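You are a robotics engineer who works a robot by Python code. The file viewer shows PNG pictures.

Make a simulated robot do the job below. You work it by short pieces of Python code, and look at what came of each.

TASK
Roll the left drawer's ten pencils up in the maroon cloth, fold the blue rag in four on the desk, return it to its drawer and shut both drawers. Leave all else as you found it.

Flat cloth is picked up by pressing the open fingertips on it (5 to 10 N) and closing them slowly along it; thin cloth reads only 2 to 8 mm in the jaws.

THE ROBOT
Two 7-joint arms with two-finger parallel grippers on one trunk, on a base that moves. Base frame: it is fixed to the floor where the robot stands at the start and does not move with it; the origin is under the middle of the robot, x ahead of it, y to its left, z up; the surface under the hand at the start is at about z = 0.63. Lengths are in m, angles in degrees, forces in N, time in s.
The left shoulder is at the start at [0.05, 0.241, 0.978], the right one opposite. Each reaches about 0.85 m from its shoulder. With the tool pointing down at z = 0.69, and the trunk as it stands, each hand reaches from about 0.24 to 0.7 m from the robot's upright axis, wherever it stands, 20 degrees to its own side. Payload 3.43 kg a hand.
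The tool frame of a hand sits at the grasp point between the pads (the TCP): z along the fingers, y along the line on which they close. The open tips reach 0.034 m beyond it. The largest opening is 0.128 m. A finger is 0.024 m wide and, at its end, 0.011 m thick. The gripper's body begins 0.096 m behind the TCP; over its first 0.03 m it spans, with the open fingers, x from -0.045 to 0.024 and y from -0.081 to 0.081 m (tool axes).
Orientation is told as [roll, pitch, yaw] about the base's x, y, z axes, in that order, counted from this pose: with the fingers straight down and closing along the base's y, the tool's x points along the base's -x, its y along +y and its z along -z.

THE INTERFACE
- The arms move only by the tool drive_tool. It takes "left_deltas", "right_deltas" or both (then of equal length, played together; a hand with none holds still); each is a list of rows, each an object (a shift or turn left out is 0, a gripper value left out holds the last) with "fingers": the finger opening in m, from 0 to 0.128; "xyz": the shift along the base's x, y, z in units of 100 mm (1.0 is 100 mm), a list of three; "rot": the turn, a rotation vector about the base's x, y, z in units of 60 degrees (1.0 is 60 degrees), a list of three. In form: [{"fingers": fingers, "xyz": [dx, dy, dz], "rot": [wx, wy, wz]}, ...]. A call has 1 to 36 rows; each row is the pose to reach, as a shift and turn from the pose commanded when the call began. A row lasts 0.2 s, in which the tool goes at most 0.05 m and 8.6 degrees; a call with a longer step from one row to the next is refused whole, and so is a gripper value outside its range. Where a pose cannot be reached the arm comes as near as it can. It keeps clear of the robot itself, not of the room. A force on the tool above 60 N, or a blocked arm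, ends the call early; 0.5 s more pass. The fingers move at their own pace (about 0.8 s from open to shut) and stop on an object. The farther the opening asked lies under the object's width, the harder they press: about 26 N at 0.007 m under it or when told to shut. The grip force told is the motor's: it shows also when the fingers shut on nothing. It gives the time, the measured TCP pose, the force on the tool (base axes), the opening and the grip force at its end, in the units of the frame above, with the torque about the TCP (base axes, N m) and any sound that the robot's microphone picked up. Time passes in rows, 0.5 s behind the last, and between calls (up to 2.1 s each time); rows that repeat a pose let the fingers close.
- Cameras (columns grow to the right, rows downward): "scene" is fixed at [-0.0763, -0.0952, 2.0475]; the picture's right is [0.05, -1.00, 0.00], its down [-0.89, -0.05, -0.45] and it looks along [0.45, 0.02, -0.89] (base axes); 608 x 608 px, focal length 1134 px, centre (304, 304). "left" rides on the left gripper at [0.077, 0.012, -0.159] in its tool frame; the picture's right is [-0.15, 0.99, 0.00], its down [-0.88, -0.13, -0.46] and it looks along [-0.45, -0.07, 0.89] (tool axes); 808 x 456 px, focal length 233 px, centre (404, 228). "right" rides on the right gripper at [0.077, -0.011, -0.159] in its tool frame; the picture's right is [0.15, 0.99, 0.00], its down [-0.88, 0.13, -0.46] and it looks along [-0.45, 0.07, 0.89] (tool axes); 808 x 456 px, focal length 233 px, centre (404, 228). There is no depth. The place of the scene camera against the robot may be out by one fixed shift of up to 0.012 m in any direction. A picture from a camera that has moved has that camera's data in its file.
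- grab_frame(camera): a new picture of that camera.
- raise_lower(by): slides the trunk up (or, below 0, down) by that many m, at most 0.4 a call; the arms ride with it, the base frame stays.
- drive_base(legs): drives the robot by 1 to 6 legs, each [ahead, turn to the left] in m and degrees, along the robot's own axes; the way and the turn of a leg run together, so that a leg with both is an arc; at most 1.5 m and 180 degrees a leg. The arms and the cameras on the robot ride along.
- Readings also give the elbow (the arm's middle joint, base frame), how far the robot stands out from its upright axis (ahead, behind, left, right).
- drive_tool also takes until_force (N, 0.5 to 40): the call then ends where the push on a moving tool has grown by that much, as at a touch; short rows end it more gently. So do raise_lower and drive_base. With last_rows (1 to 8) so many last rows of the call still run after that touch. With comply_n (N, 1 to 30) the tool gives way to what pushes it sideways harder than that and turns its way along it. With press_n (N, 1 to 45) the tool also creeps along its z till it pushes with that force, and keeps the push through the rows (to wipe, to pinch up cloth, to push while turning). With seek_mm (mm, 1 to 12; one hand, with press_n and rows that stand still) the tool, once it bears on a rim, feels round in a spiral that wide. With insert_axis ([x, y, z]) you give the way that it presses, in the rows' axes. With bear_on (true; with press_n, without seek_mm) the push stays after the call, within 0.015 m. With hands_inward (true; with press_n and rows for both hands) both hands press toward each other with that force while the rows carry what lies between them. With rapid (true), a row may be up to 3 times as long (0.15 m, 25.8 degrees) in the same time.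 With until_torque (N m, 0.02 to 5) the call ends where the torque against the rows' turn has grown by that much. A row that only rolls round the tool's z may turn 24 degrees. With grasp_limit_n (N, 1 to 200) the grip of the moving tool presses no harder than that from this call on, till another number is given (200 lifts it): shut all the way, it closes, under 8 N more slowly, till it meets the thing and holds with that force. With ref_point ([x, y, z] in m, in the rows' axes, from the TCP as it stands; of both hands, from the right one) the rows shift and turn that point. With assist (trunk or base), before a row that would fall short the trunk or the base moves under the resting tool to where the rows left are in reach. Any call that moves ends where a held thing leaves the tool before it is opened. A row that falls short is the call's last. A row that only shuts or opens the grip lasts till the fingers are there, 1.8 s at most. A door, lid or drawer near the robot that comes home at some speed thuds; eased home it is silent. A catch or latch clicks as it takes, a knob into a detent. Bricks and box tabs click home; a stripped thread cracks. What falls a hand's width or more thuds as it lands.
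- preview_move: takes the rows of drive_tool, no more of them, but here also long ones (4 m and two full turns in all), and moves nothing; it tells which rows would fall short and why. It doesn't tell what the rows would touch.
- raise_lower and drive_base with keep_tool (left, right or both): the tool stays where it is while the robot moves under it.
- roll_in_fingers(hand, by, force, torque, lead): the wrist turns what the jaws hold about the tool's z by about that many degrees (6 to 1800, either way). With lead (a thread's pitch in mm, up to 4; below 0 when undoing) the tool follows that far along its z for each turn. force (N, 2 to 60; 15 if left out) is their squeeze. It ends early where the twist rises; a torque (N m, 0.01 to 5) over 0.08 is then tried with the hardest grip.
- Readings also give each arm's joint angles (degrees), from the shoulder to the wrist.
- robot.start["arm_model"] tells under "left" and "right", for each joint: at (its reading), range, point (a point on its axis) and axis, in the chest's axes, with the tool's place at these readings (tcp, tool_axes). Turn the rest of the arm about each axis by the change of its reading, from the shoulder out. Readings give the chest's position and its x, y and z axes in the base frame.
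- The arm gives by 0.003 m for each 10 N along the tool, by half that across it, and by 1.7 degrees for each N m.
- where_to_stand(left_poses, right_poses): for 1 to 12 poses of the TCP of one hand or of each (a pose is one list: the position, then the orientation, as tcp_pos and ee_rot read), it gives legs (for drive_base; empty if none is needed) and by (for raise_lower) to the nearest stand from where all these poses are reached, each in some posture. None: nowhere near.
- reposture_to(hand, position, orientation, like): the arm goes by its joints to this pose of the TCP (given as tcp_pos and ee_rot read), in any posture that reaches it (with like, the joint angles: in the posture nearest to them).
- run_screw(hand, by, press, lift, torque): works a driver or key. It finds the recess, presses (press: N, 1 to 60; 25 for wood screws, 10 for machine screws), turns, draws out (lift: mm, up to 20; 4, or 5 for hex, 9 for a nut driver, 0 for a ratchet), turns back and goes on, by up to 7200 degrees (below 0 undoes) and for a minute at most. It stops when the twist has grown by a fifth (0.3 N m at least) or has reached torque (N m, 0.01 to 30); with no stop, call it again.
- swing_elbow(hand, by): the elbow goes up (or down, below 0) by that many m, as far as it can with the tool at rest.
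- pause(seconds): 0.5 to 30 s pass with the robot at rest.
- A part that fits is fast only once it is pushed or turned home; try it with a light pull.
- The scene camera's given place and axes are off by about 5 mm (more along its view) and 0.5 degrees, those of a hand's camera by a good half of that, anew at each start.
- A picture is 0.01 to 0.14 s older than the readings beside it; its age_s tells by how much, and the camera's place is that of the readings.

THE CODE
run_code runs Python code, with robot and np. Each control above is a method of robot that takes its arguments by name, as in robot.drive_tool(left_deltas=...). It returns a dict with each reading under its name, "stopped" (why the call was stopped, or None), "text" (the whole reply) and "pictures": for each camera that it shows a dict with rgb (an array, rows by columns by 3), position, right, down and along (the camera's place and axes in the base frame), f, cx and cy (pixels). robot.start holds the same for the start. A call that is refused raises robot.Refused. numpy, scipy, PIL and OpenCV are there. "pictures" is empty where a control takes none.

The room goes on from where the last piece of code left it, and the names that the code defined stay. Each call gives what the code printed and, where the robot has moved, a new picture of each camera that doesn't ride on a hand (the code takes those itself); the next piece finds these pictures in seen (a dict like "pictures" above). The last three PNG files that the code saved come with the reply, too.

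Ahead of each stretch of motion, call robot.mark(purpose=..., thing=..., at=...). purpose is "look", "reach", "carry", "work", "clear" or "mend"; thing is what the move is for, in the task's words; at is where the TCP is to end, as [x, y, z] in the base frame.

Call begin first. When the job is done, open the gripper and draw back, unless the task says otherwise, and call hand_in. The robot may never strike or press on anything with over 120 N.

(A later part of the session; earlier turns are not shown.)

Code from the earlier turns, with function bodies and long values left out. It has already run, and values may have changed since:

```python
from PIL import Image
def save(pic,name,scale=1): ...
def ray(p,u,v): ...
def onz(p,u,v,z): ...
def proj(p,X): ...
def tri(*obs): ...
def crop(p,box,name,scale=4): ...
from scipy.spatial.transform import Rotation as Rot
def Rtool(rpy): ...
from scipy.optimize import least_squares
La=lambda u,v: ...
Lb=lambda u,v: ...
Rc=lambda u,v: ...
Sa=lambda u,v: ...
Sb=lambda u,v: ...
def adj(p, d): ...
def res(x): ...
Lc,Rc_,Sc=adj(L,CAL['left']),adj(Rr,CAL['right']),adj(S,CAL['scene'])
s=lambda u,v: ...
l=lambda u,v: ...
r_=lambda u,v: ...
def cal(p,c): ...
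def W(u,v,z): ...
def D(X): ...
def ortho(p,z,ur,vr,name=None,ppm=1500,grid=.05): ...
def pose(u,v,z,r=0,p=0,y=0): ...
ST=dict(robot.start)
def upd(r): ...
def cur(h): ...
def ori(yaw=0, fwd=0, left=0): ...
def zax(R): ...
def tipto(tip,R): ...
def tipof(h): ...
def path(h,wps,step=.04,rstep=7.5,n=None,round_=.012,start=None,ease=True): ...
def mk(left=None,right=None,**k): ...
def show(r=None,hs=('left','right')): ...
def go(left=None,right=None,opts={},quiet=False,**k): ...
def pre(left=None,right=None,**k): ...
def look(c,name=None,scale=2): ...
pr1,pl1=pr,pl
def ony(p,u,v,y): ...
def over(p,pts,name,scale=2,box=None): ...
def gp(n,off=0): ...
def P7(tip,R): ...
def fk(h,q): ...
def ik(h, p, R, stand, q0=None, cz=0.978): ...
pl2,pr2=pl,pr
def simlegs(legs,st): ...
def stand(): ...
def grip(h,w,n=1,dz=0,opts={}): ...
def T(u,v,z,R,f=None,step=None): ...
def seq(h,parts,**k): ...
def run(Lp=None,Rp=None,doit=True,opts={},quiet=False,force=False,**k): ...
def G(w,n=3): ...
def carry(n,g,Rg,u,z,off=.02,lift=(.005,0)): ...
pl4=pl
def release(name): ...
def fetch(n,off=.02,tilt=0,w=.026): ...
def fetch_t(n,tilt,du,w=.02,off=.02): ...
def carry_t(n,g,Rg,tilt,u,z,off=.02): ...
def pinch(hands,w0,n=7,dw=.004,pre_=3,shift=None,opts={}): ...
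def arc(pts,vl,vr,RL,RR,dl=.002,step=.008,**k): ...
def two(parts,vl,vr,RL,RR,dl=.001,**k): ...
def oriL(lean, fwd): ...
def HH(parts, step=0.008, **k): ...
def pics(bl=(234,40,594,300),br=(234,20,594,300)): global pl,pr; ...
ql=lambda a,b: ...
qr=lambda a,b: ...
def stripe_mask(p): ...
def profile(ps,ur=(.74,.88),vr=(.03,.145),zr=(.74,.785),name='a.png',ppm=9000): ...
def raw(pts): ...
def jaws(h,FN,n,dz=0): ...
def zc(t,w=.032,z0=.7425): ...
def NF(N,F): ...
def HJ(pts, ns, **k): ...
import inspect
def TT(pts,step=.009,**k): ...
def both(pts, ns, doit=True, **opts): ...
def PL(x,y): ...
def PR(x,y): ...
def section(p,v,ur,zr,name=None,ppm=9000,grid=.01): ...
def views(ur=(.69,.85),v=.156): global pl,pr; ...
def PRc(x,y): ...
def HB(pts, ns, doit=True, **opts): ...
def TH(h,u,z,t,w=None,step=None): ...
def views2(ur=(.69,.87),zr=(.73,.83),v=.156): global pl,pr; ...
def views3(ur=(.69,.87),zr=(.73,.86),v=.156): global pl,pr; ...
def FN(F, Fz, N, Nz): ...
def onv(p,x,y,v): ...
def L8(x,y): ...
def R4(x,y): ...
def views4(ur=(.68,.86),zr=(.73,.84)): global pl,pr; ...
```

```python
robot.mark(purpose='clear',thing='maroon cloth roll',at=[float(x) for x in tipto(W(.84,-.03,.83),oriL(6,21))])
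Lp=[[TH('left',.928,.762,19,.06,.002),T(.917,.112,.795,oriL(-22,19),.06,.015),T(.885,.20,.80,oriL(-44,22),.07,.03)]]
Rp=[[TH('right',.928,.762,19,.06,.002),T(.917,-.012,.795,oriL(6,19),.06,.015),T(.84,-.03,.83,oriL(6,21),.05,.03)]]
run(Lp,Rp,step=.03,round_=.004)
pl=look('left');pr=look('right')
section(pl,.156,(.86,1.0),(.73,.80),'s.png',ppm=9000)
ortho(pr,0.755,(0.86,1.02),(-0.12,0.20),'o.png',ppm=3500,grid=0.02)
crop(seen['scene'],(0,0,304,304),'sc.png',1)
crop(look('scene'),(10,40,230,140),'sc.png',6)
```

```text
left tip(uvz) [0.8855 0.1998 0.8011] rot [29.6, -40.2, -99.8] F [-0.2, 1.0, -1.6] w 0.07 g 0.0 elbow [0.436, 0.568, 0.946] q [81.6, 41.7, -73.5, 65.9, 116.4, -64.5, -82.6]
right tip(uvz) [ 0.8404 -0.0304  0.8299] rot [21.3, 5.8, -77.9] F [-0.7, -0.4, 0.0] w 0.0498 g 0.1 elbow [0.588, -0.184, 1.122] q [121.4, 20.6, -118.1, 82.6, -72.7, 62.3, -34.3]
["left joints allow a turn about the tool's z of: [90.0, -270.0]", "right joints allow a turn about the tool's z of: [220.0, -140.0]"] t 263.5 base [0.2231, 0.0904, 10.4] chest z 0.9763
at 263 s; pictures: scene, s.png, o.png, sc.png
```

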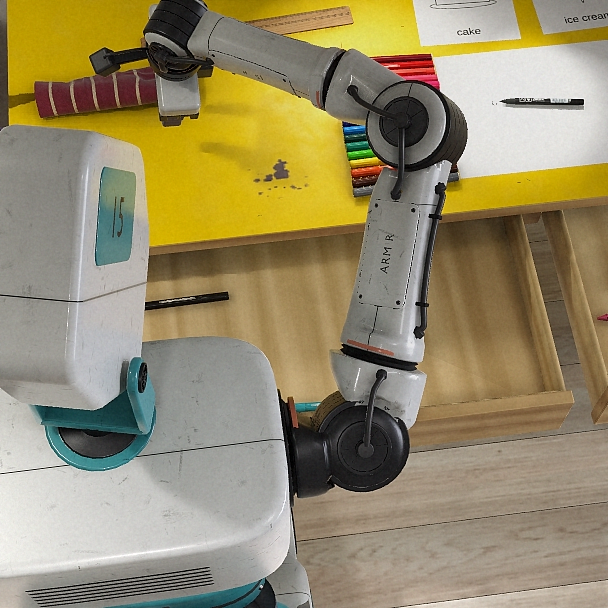

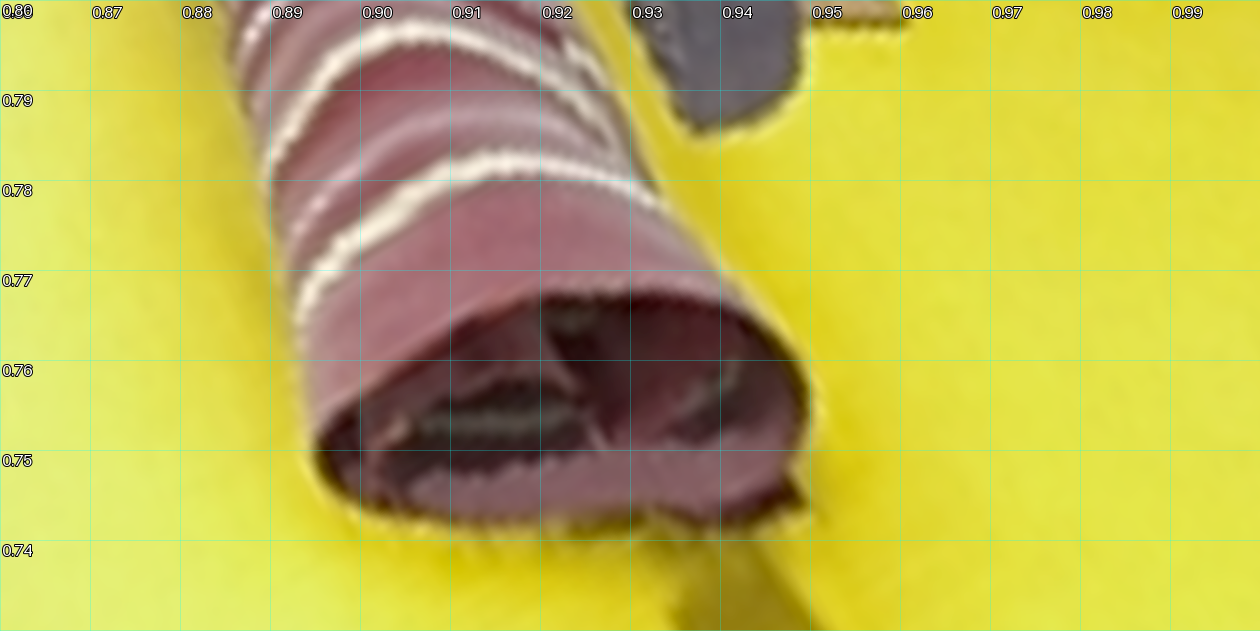

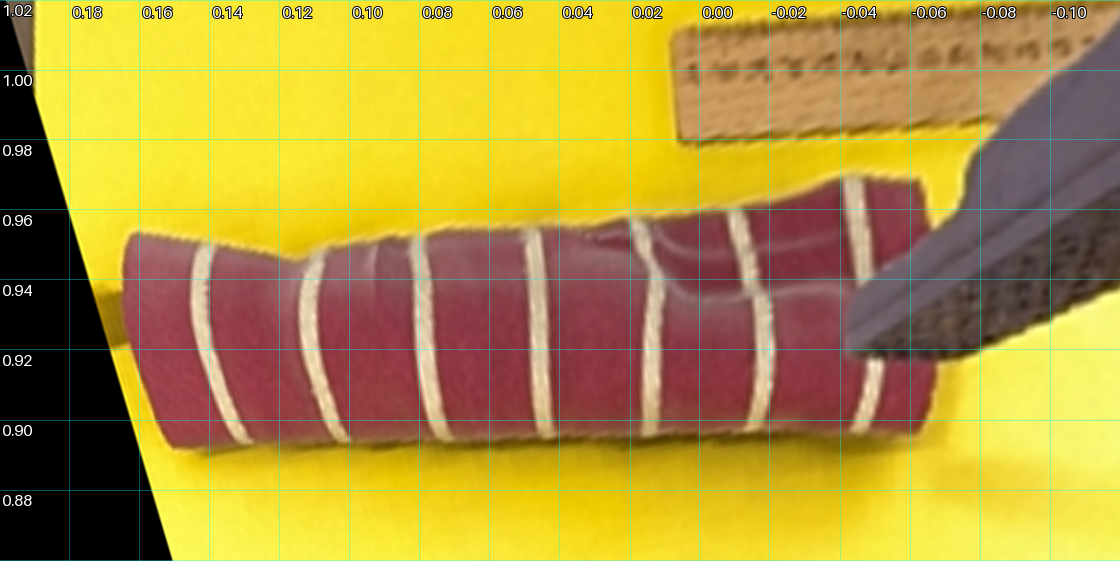

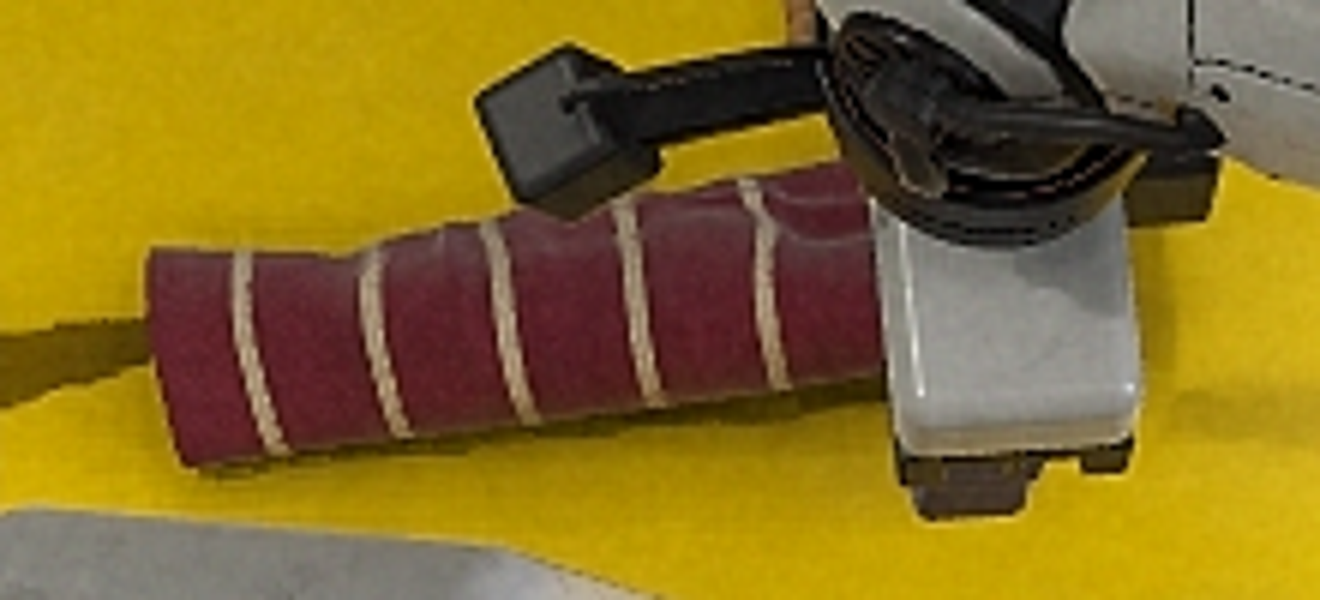

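```python
names=[k for k,v in list(globals().items()) if isinstance(v,dict) and 'rgb' in v]
print(names)
for k in names: print(k,D(globals()[k]['position']).round(2),D(np.array(globals()[k]['along'])).round(2))
print(type(P7), len(P7) if hasattr(P7,'__len__') else '')
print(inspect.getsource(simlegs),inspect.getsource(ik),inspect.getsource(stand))
save(pl,'l.png',2);save(pr,'r.png',2)
```

```text
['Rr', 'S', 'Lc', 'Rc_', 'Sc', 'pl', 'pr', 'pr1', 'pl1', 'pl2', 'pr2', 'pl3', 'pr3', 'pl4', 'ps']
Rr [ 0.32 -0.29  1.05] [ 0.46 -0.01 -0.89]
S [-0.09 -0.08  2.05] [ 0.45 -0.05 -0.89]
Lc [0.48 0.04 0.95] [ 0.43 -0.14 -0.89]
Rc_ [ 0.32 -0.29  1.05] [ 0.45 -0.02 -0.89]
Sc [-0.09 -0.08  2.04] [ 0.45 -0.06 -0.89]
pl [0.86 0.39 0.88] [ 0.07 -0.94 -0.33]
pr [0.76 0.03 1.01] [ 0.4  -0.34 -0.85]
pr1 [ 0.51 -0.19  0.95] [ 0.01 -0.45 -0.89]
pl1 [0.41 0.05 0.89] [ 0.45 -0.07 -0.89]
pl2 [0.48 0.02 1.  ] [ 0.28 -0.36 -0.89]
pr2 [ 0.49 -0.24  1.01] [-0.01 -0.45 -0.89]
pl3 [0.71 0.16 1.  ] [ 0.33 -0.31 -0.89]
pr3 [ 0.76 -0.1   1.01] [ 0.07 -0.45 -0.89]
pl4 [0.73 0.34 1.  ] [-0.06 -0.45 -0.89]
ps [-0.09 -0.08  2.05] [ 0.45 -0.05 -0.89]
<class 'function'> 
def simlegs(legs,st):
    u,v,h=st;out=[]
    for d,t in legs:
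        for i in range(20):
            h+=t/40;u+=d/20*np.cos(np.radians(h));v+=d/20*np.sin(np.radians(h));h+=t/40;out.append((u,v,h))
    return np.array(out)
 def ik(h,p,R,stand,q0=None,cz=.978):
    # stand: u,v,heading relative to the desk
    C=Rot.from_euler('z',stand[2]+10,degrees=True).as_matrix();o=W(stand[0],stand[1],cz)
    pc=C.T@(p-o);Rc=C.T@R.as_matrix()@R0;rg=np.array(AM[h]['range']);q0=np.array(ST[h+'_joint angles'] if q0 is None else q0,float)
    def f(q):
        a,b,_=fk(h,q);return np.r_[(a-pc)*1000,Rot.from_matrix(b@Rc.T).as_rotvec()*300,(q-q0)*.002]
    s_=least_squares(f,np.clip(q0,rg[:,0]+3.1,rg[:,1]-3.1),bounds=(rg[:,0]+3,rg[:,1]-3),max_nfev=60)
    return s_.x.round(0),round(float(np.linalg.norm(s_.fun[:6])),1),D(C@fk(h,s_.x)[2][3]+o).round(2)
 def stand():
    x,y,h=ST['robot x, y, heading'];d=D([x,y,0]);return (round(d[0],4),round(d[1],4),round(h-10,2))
at 263 s; pictures: l.png, r.png
```

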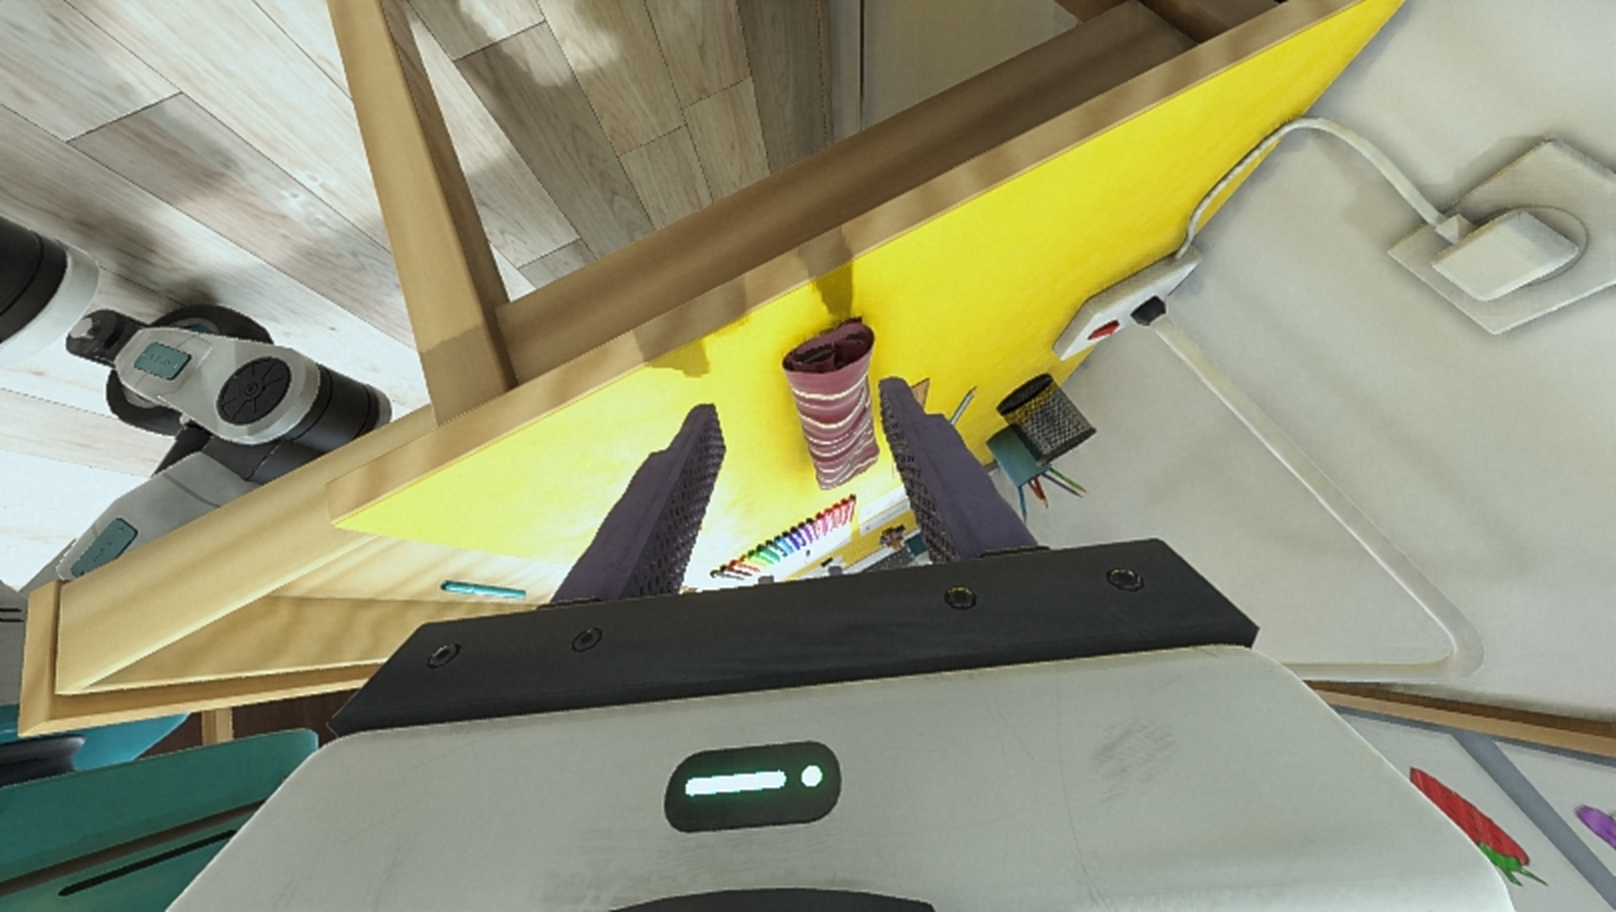

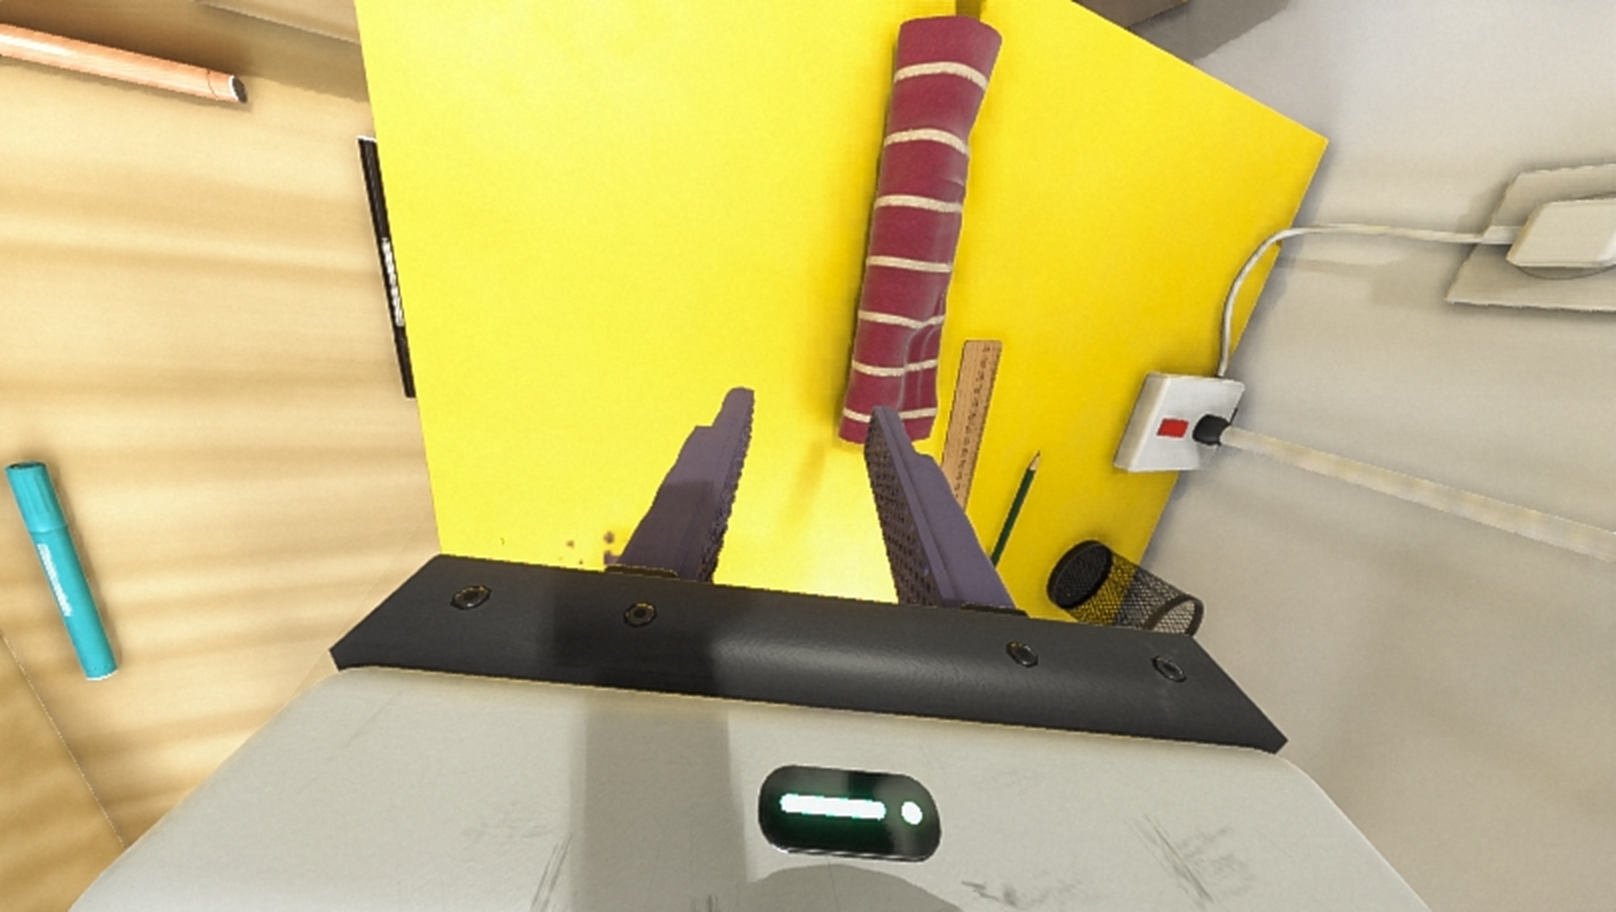

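```python
ims=[np.array(ortho(p,0.0,(-0.8,0.8),(-1.6,1.0),None,ppm=270,grid=0.2)) for p in (pr1,pr2,pl2,pl4)]
Image.fromarray(np.vstack([np.hstack(ims[:2]),np.hstack(ims[2:])])).save('floor.png')
ims=[np.array(ortho(p,0.632,(0.36,0.76),(-1.25,-0.5),None,ppm=1200,grid=0.05)) for p in (Rc_,)]
Image.fromarray(ims[0]).save('rag.png')
for st in ((.10,-.66,-35),(.08,-.72,-35),(.12,-.80,-25),(.15,-.9,-12)):
    print(st)
    for h,v,le in (('left',-.945,-3),('right',-1.095,3)):
        for u,z,t in ((.485,.632,0),(.47,.98,35)):
            R=oriL(le,t);print('  ',h,ik(h,tipto(W(u,v,z),R),R,st,q0={'left':[95,27,-92,80,100,-80,-38],'right':[95,20,-90,78,-84,88,-33]}[h]))
```

```text
(0.1, -0.66, -35)
   left (array([  87.,    9., -101.,   80.,   88.,  -76.,   17.]), 0.0, array([ 0.55, -0.64,  0.96]))
   left (array([ 130.,   -4.,  -92.,   80.,   97., -105.,   23.]), 0.0, array([ 0.45, -0.66,  1.18]))
   right (array([ 84.,  22., -95.,  65., -89.,  81., -82.]), 0.0, array([ 0.19, -1.13,  0.95]))
   right (array([106.,  45., -70.,  94., -83.,  85., -72.]), 0.0, array([ 0.07, -1.18,  1.05]))
(0.08, -0.72, -35)
   left (array([  87.,   21., -100.,   93.,   86.,  -76.,   18.]), 0.0, array([ 0.56, -0.64,  0.96]))
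   left (array([ 131.,    7.,  -91.,   94.,   99., -106.,   26.]), 0.0, array([ 0.46, -0.67,  1.18]))
   right (array([ 84.,  15., -96.,  66., -89.,  81., -74.]), 0.0, array([ 0.19, -1.17,  0.95]))
   right (array([108.,  39., -72.,  98., -85.,  84., -63.]), 0.0, array([ 0.08, -1.23,  1.06]))
(0.12, -0.8, -25)
   left (array([  86.,   20., -100.,  105.,   83.,  -77.,   22.]), 0.0, array([ 0.57, -0.65,  0.96]))
   left (array([ 136.,    8.,  -86.,  106.,  105., -103.,   30.]), 0.0, array([ 0.47, -0.67,  1.2 ]))
   right (array([ 85.,  32., -98.,  97., -93.,  79., -49.]), 0.0, array([ 0.25, -1.29,  0.95]))
   right (array([108.,  47., -63., 119., -84.,  93., -40.]), 0.0, array([ 0.16, -1.32,  1.06]))
(0.15, -0.9, -12)
   left (array([  85.,   21., -100.,  116.,   80.,  -78.,   18.]), 0.0, array([ 0.56, -0.64,  0.95]))
   left (array([ 134.,   12.,  -75.,  119.,  108., -104.,   29.]), 0.0, array([ 0.47, -0.67,  1.2 ]))
   right (array([ 85.,  39., -99., 118., -99.,  78., -22.]), 0.0, array([ 0.36, -1.38,  0.95]))
   right (array([118.,  45., -61., 133., -75., 101., -11.]), 0.0, array([ 0.3 , -1.39,  1.1 ]))
at 263 s; pictures: floor.png, rag.png
```

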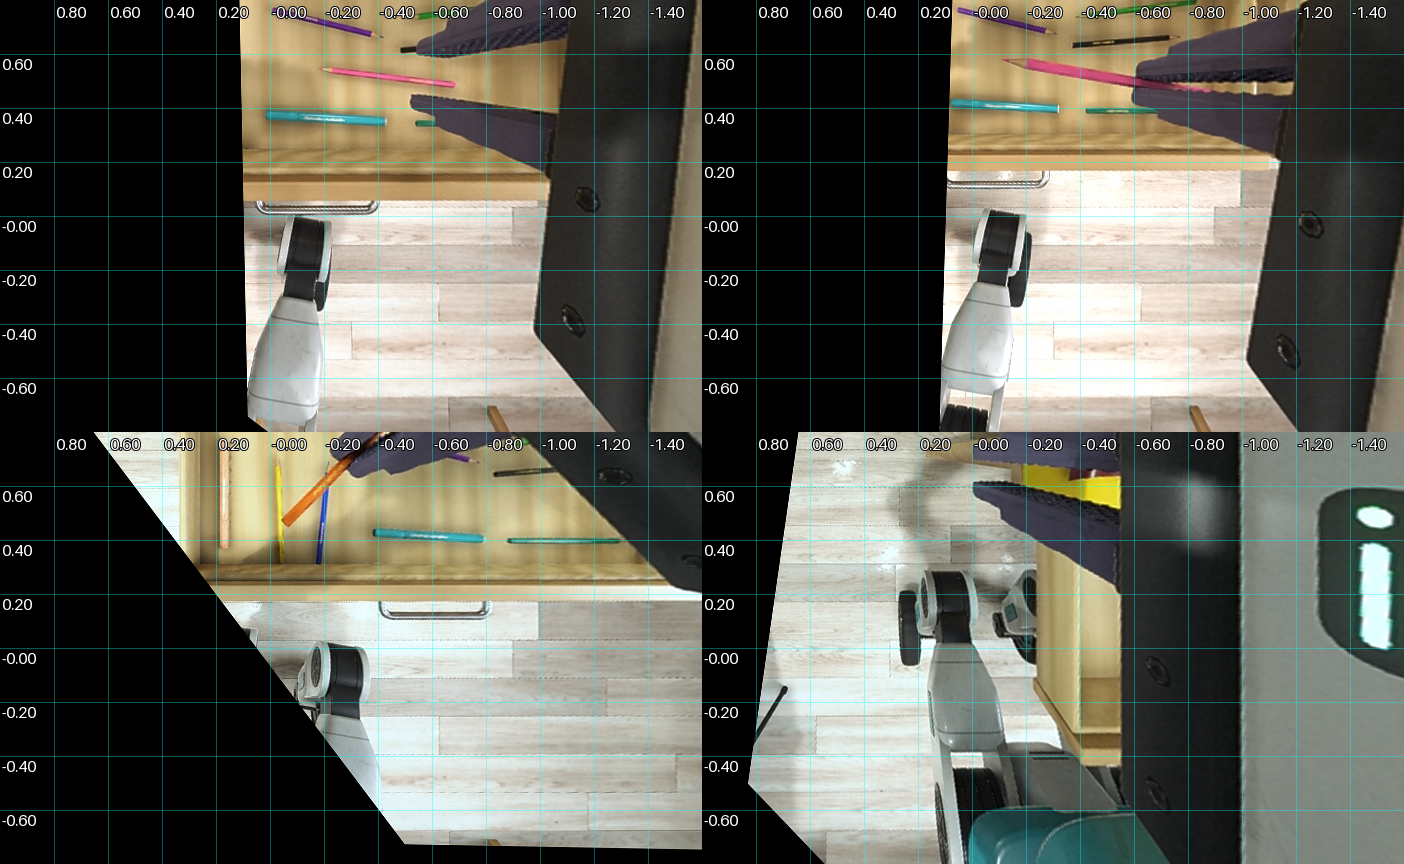

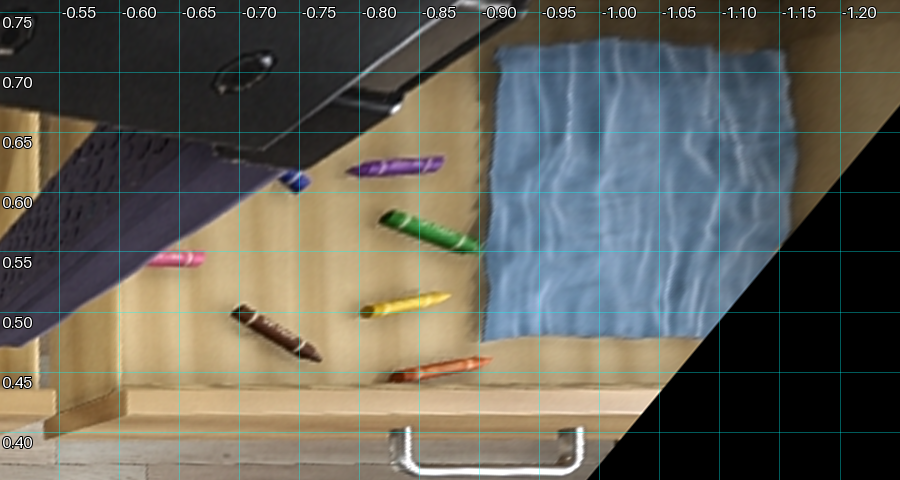

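```python
S3=(.085,-.70,-35.)
def legs3(x): return [[-.21,-40.],[.06,x[0]],[x[1],0.],[.16,S3[2]-.4+40-x[0]]]
s_=least_squares(lambda x:simlegs(legs3(x),stand())[-1,:2]-S3[:2],[-55,.6])
LG=[[round(float(a),3),round(float(b),1)] for a,b in legs3(s_.x)];tr=simlegs(LG,stand());print(LG,tr[19::20].round(3))
def clear_u(tr):
    c=[]
    for u,v,h in tr:
        a=np.radians(h);c.append(max(u+x*np.cos(a)-y*np.sin(a) for x,y in ((.14,.2),(.14,-.2),(-.28,.2),(-.28,-.2))))
    return np.array(c)
print(clear_u(tr)[::5].round(3))
def ride(u,v,z,R,src,dst):
    # pose (desk) at stand src -> where it rides at stand dst
    a=np.radians(dst[2]-src[2]);d=np.array([u-src[0],v-src[1]]);q=np.array([[np.cos(a),-np.sin(a)],[np.sin(a),np.cos(a)]])@d+dst[:2]
    return q[0],q[1],z,Rot.from_euler('z',a)*R
cl=ride(.485,-.945,.80,oriL(-3,0),S3,stand());cr=ride(.485,-1.099,.80,oriL(3,0),S3,stand());print(cl[:3],cr[:3])
Lp=[[T(.84,.19,.83,oriL(-32,18),.05,.035),T(*cl,.034,.04)]];Rp=[[T(*cr,.034,.02)]]
run(Lp,Rp,doit=False)
```

```text
[[-0.21, -40.0], [0.06, -54.5], [0.63, 0.0], [0.16, 59.1]] [[ 4.20e-02  1.19e-01 -3.96e+01]
 [ 6.40e-02  6.60e-02 -9.41e+01]
 [ 1.90e-02 -5.62e-01 -9.41e+01]
 [ 8.50e-02 -7.00e-01 -3.50e+01]]
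[0.37  0.35  0.326 0.3   0.282 0.298 0.297 0.279 0.282 0.27  0.259 0.248
 0.224 0.251 0.28  0.302]
(np.float64(0.703375005515378), np.float64(0.08230615898357574), 0.8) (np.float64(0.7925843060561506), np.float64(-0.04322352155862161), 0.8)
PREVIEW {'left': 11, 'right': 8} every row is in reach
at 263 s; pictures: scene
```

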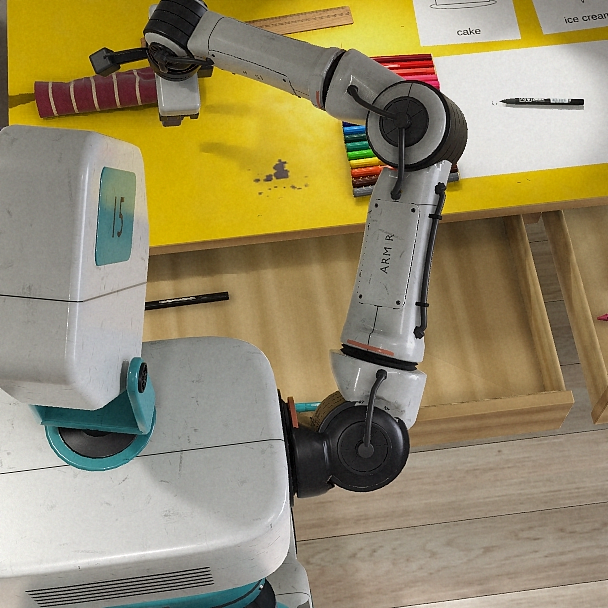

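```python
robot.mark(purpose='reach',thing='blue rag',at=[float(x) for x in tipto(W(.485,-1.099,.632),oriL(3,0))])
r=run(Lp,Rp)
if r and not r.get('stopped'):
    r=upd(robot.drive_base(legs=LG));show(r);print(stand())
pl=look('left');pr=look('right')
a=ortho(pl,0.633,(0.40,0.76),(-1.22,-0.78),None,ppm=1800,grid=0.02);b=ortho(pr,0.633,(0.40,0.76),(-1.22,-0.78),None,ppm=1800,grid=0.02)
a.save('a.png');b.save('b.png');save(pl,'l.png',2)
```

```text
left tip(uvz) [0.7034 0.0818 0.799 ] rot [-0.3, -2.6, -44.7] F [1.2, 1.9, 1.8] w 0.0338 g 0.0 elbow [0.504, 0.463, 1.056] q [105.5, 18.0, -93.7, 88.6, 104.2, -88.9, 15.4]
right tip(uvz) [ 0.7924 -0.0426  0.7996] rot [0.0, 2.8, -44.5] F [-0.8, -0.4, 0.5] w 0.0338 g 0.0 elbow [0.609, -0.148, 1.084] q [111.9, 14.6, -112.0, 64.3, -61.2, 85.2, -81.0]
["left joints allow a turn about the tool's z of: [190.0, -180.0]", "right joints allow a turn about the tool's z of: [260.0, -90.0]"] t 266.1 base [0.2231, 0.0905, 10.4] chest z 0.9768
left tip(uvz) [ 0.51   -0.9318  0.7992] rot [-0.3, -2.9, -78.5] F [1.9, -0.6, 0.6] w 0.0338 g 0.1 elbow [0.664, -0.515, 1.055] q [105.3, 18.3, -93.4, 88.9, 104.0, -88.8, 15.4]
right tip(uvz) [ 0.5143 -1.0854  0.8003] rot [0.1, 2.8, -78.4] F [-1.6, -1.4, 0.3] w 0.0338 g 0.1 elbow [0.411, -1.0829, 1.084] q [111.9, 14.9, -111.7, 64.5, -61.3, 85.2, -80.9]
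[] t 276.5 base [0.2267, -0.67, -23.6] chest z 0.9768
(np.float64(0.1069), np.float64(-0.6992), -33.6)
at 277 s; pictures: scene, a.png, b.png, l.png
```

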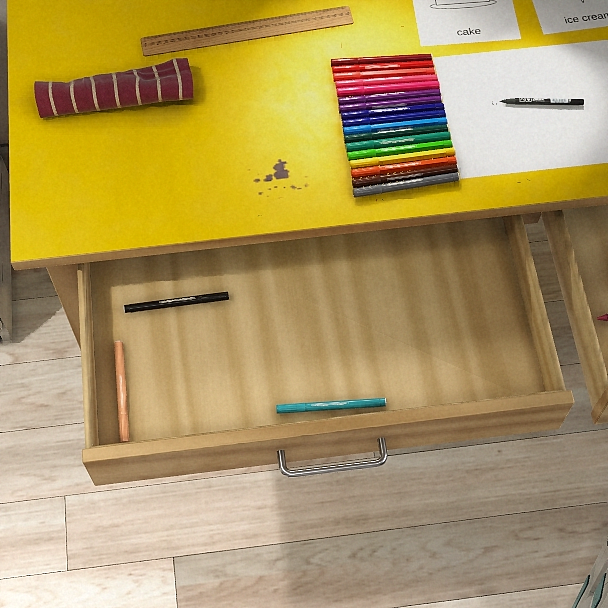

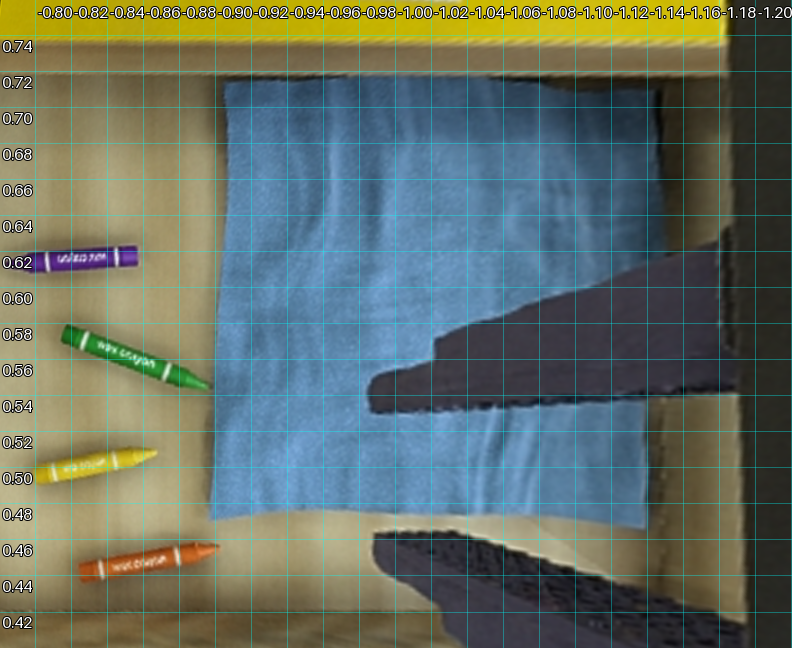

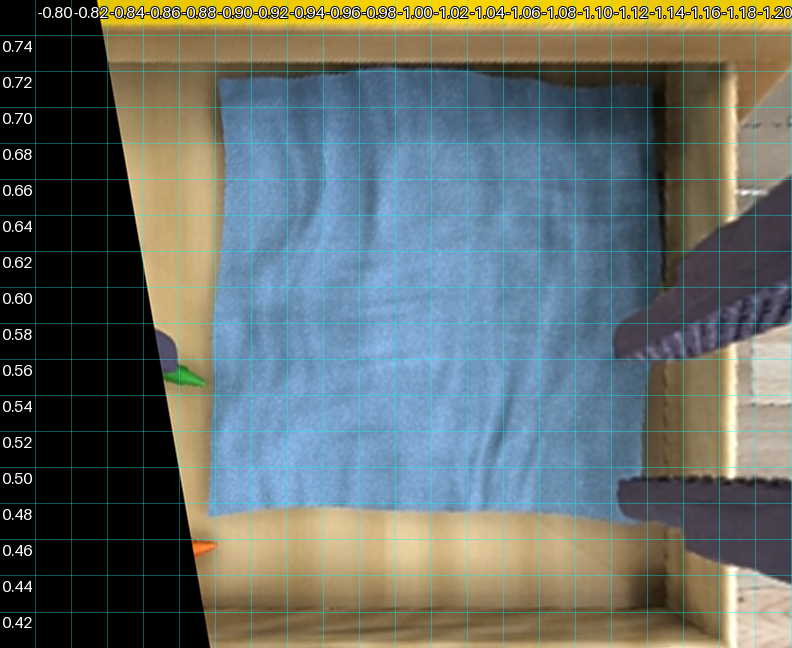

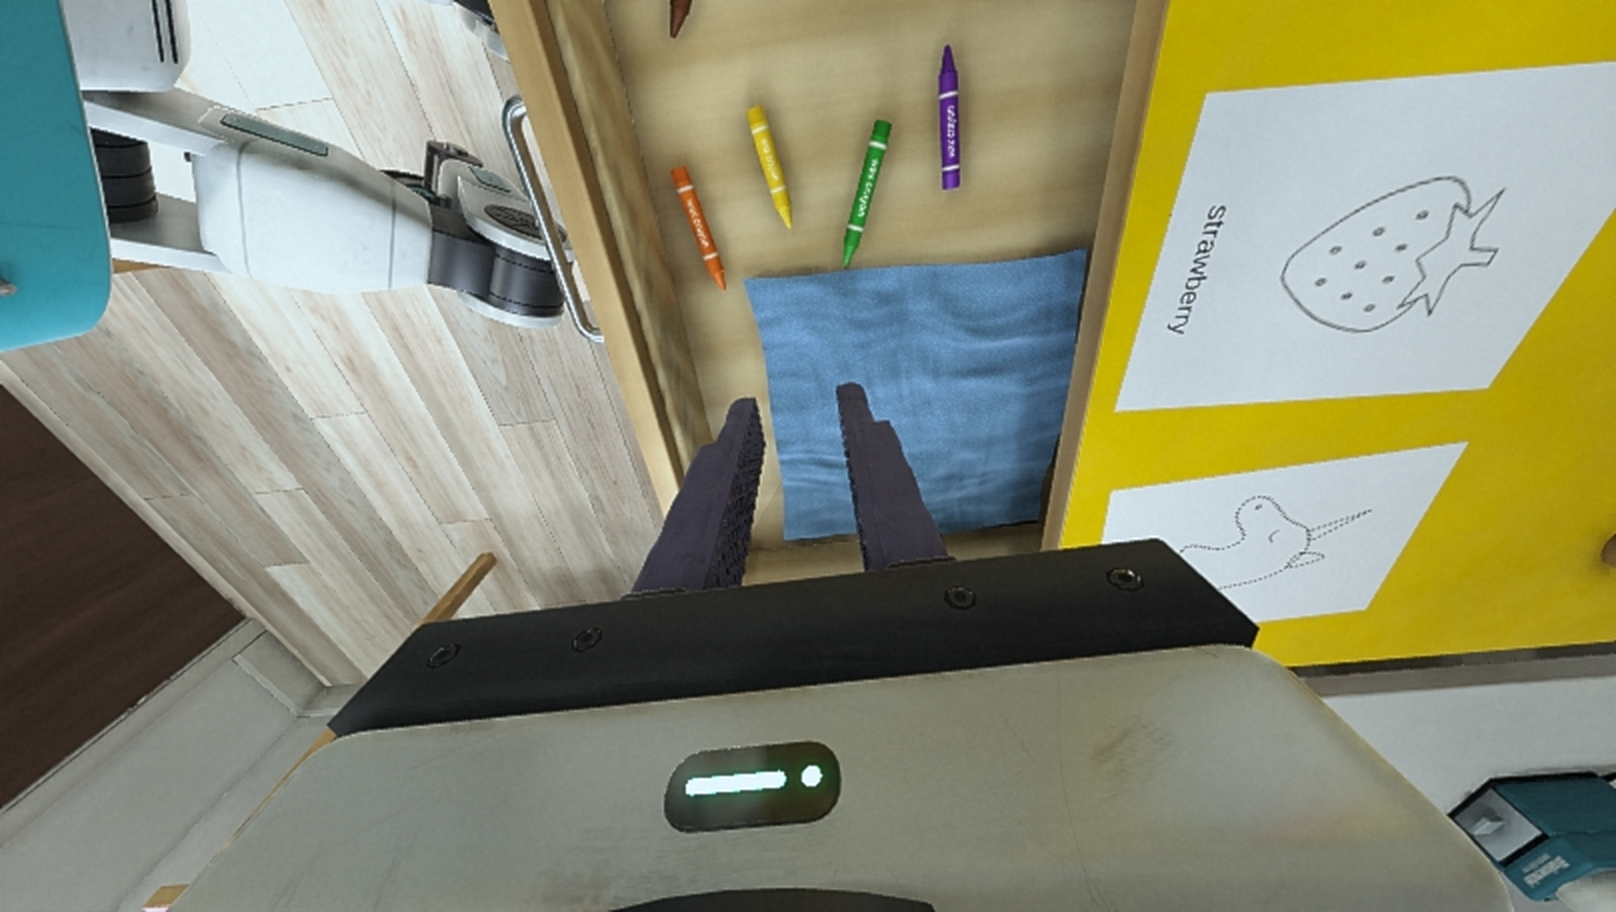

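```python
CF={'left':(-.941,-3,0.),'right':(-1.095,3,-.002)};DZ={'left':0.,'right':0.}
Lp=[[TH('left',.498,.70,0,.032,.03),TH('left',.497,.645,0,.032,.02)]];Rp=[[TH('right',.498,.70,0,.032,.03),TH('right',.497,.645,0,.032,.02)]]
run(Lp,Rp,step=.03,round_=.01)
pl=look('left');pr=look('right')
a=ortho(pl,0.633,(0.42,0.60),(-1.16,-0.86),None,ppm=4000,grid=0.01);b=ortho(pr,0.633,(0.42,0.60),(-1.16,-0.86),None,ppm=4000,grid=0.01)
a.save('a.png');b.save('b.png')
```

```text
left tip(uvz) [ 0.4973 -0.941   0.6444] rot [0.2, -2.9, -80.0] F [0.9, 0.6, 3.5] w 0.0338 g 0.0 elbow [0.671, -0.534, 0.978] q [91.2, 15.3, -102.8, 90.1, 90.0, -74.9, 18.3]
right tip(uvz) [ 0.4949 -1.095   0.645 ] rot [0.1, 2.8, -80.1] F [-1.5, -0.1, -0.3] w 0.0308 g 0.1 elbow [0.415, -1.106, 1.016] q [99.3, 18.4, -118.4, 71.9, -69.8, 68.4, -76.4]
["left joints allow a turn about the tool's z of: [190.0, -150.0]", "right joints allow a turn about the tool's z of: [260.0, -90.0]"] t 278.8 base [0.2269, -0.6701, -23.6] chest z 0.9767
at 279 s; pictures: scene, a.png, b.png
```

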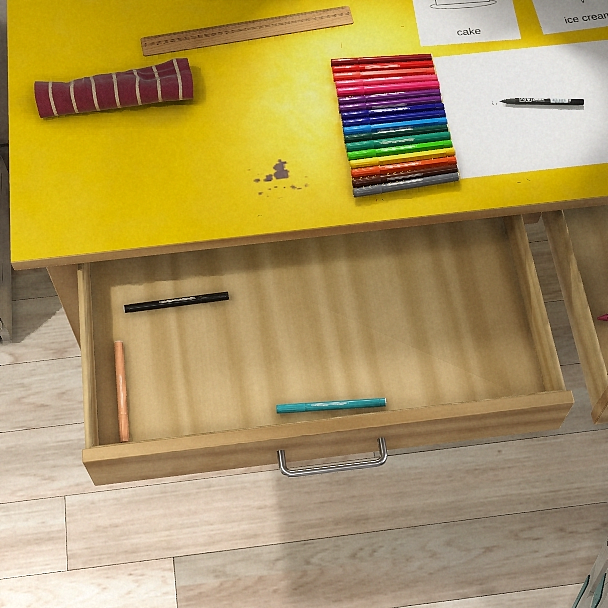

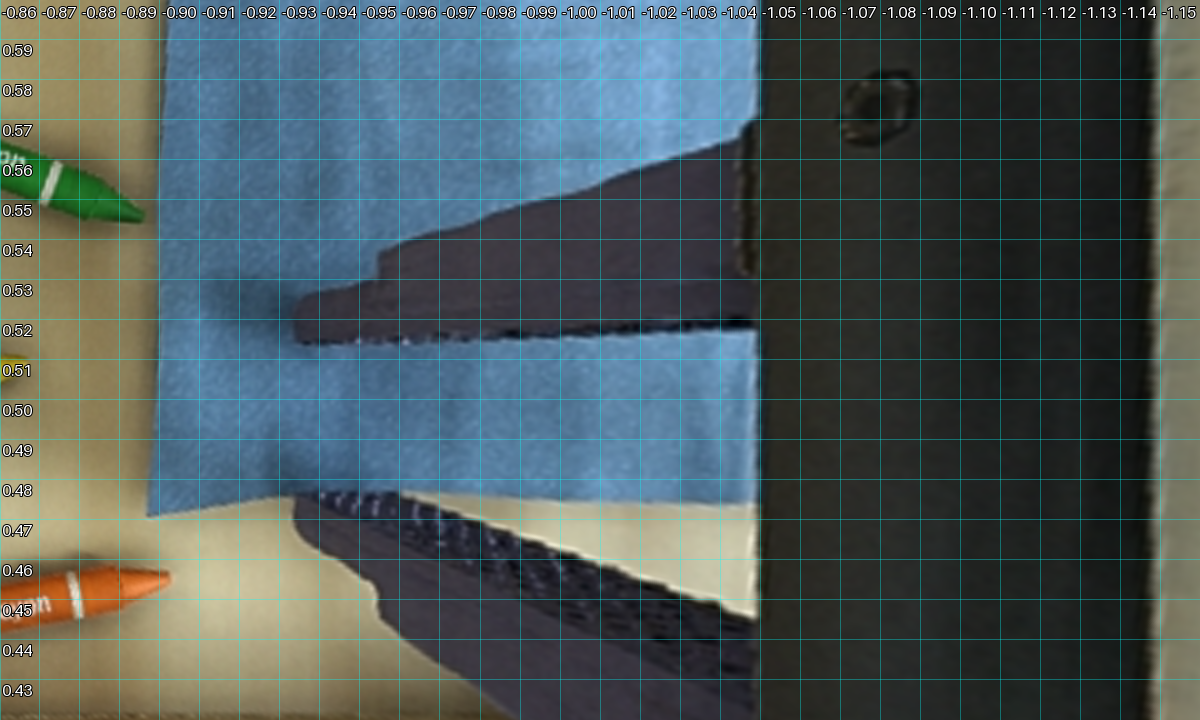

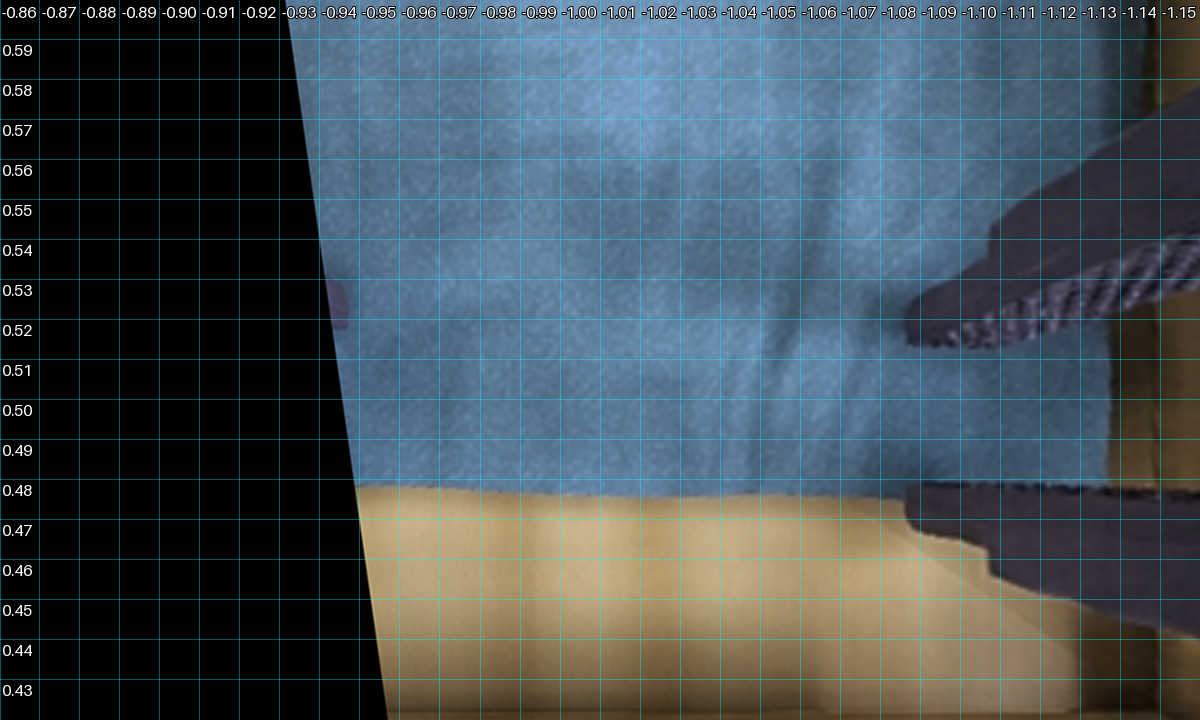

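```python
r=HB([(.498,.637,0),(.498,.633,0)],[1,2])
if max(ST['left_wrist_force'][2],ST['right_wrist_force'][2])<12:
    pinch(['left','right'],.032,opts={'grasp_limit_n':40})
pics()
```

```text
left tip(uvz) [ 0.498  -0.9408  0.6337] rot [-0.4, -3.3, -80.0] F [1.5, -0.8, 1.8] w 0.0338 g 0.0 elbow [0.672, -0.532, 0.971] q [89.9, 15.7, -103.1, 89.7, 89.3, -73.7, 17.7]
right tip(uvz) [ 0.4967 -1.0952  0.6335] rot [0.0, 3.2, -79.8] F [-1.8, 0.8, 1.3] w 0.0308 g 0.1 elbow [0.417, -1.104, 1.008] q [97.7, 17.9, -118.4, 70.5, -70.1, 67.7, -77.4]
["left joints allow a turn about the tool's z of: [190.0, -150.0]", "right joints allow a turn about the tool's z of: [260.0, -90.0]"] t 279.8 base [0.2269, -0.6701, -23.6] chest z 0.9767
left tip(uvz) [ 0.4975 -0.9416  0.6319] rot [-0.1, -3.1, -80.0] F [1.9, -0.6, 7.7] w 0.0068 g 16.2 elbow [0.671, -0.535, 0.97] q [89.6, 15.2, -103.1, 89.3, 89.0, -73.8, 17.9]
right tip(uvz) [ 0.497  -1.0946  0.6316] rot [0.2, 2.9, -79.9] F [-2.0, 0.3, 7.1] w 0.002 g 26.4 elbow [0.418, -1.104, 1.007] q [97.6, 17.8, -118.5, 70.7, -70.6, 67.3, -76.8]
["left joints allow a turn about the tool's z of: [190.0, -150.0]", "right joints allow a turn about the tool's z of: [260.0, -90.0]"] t 282.9 base [0.2269, -0.6701, -23.5] chest z 0.9768
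at 283 s; pictures: scene, l.png, r.png
```

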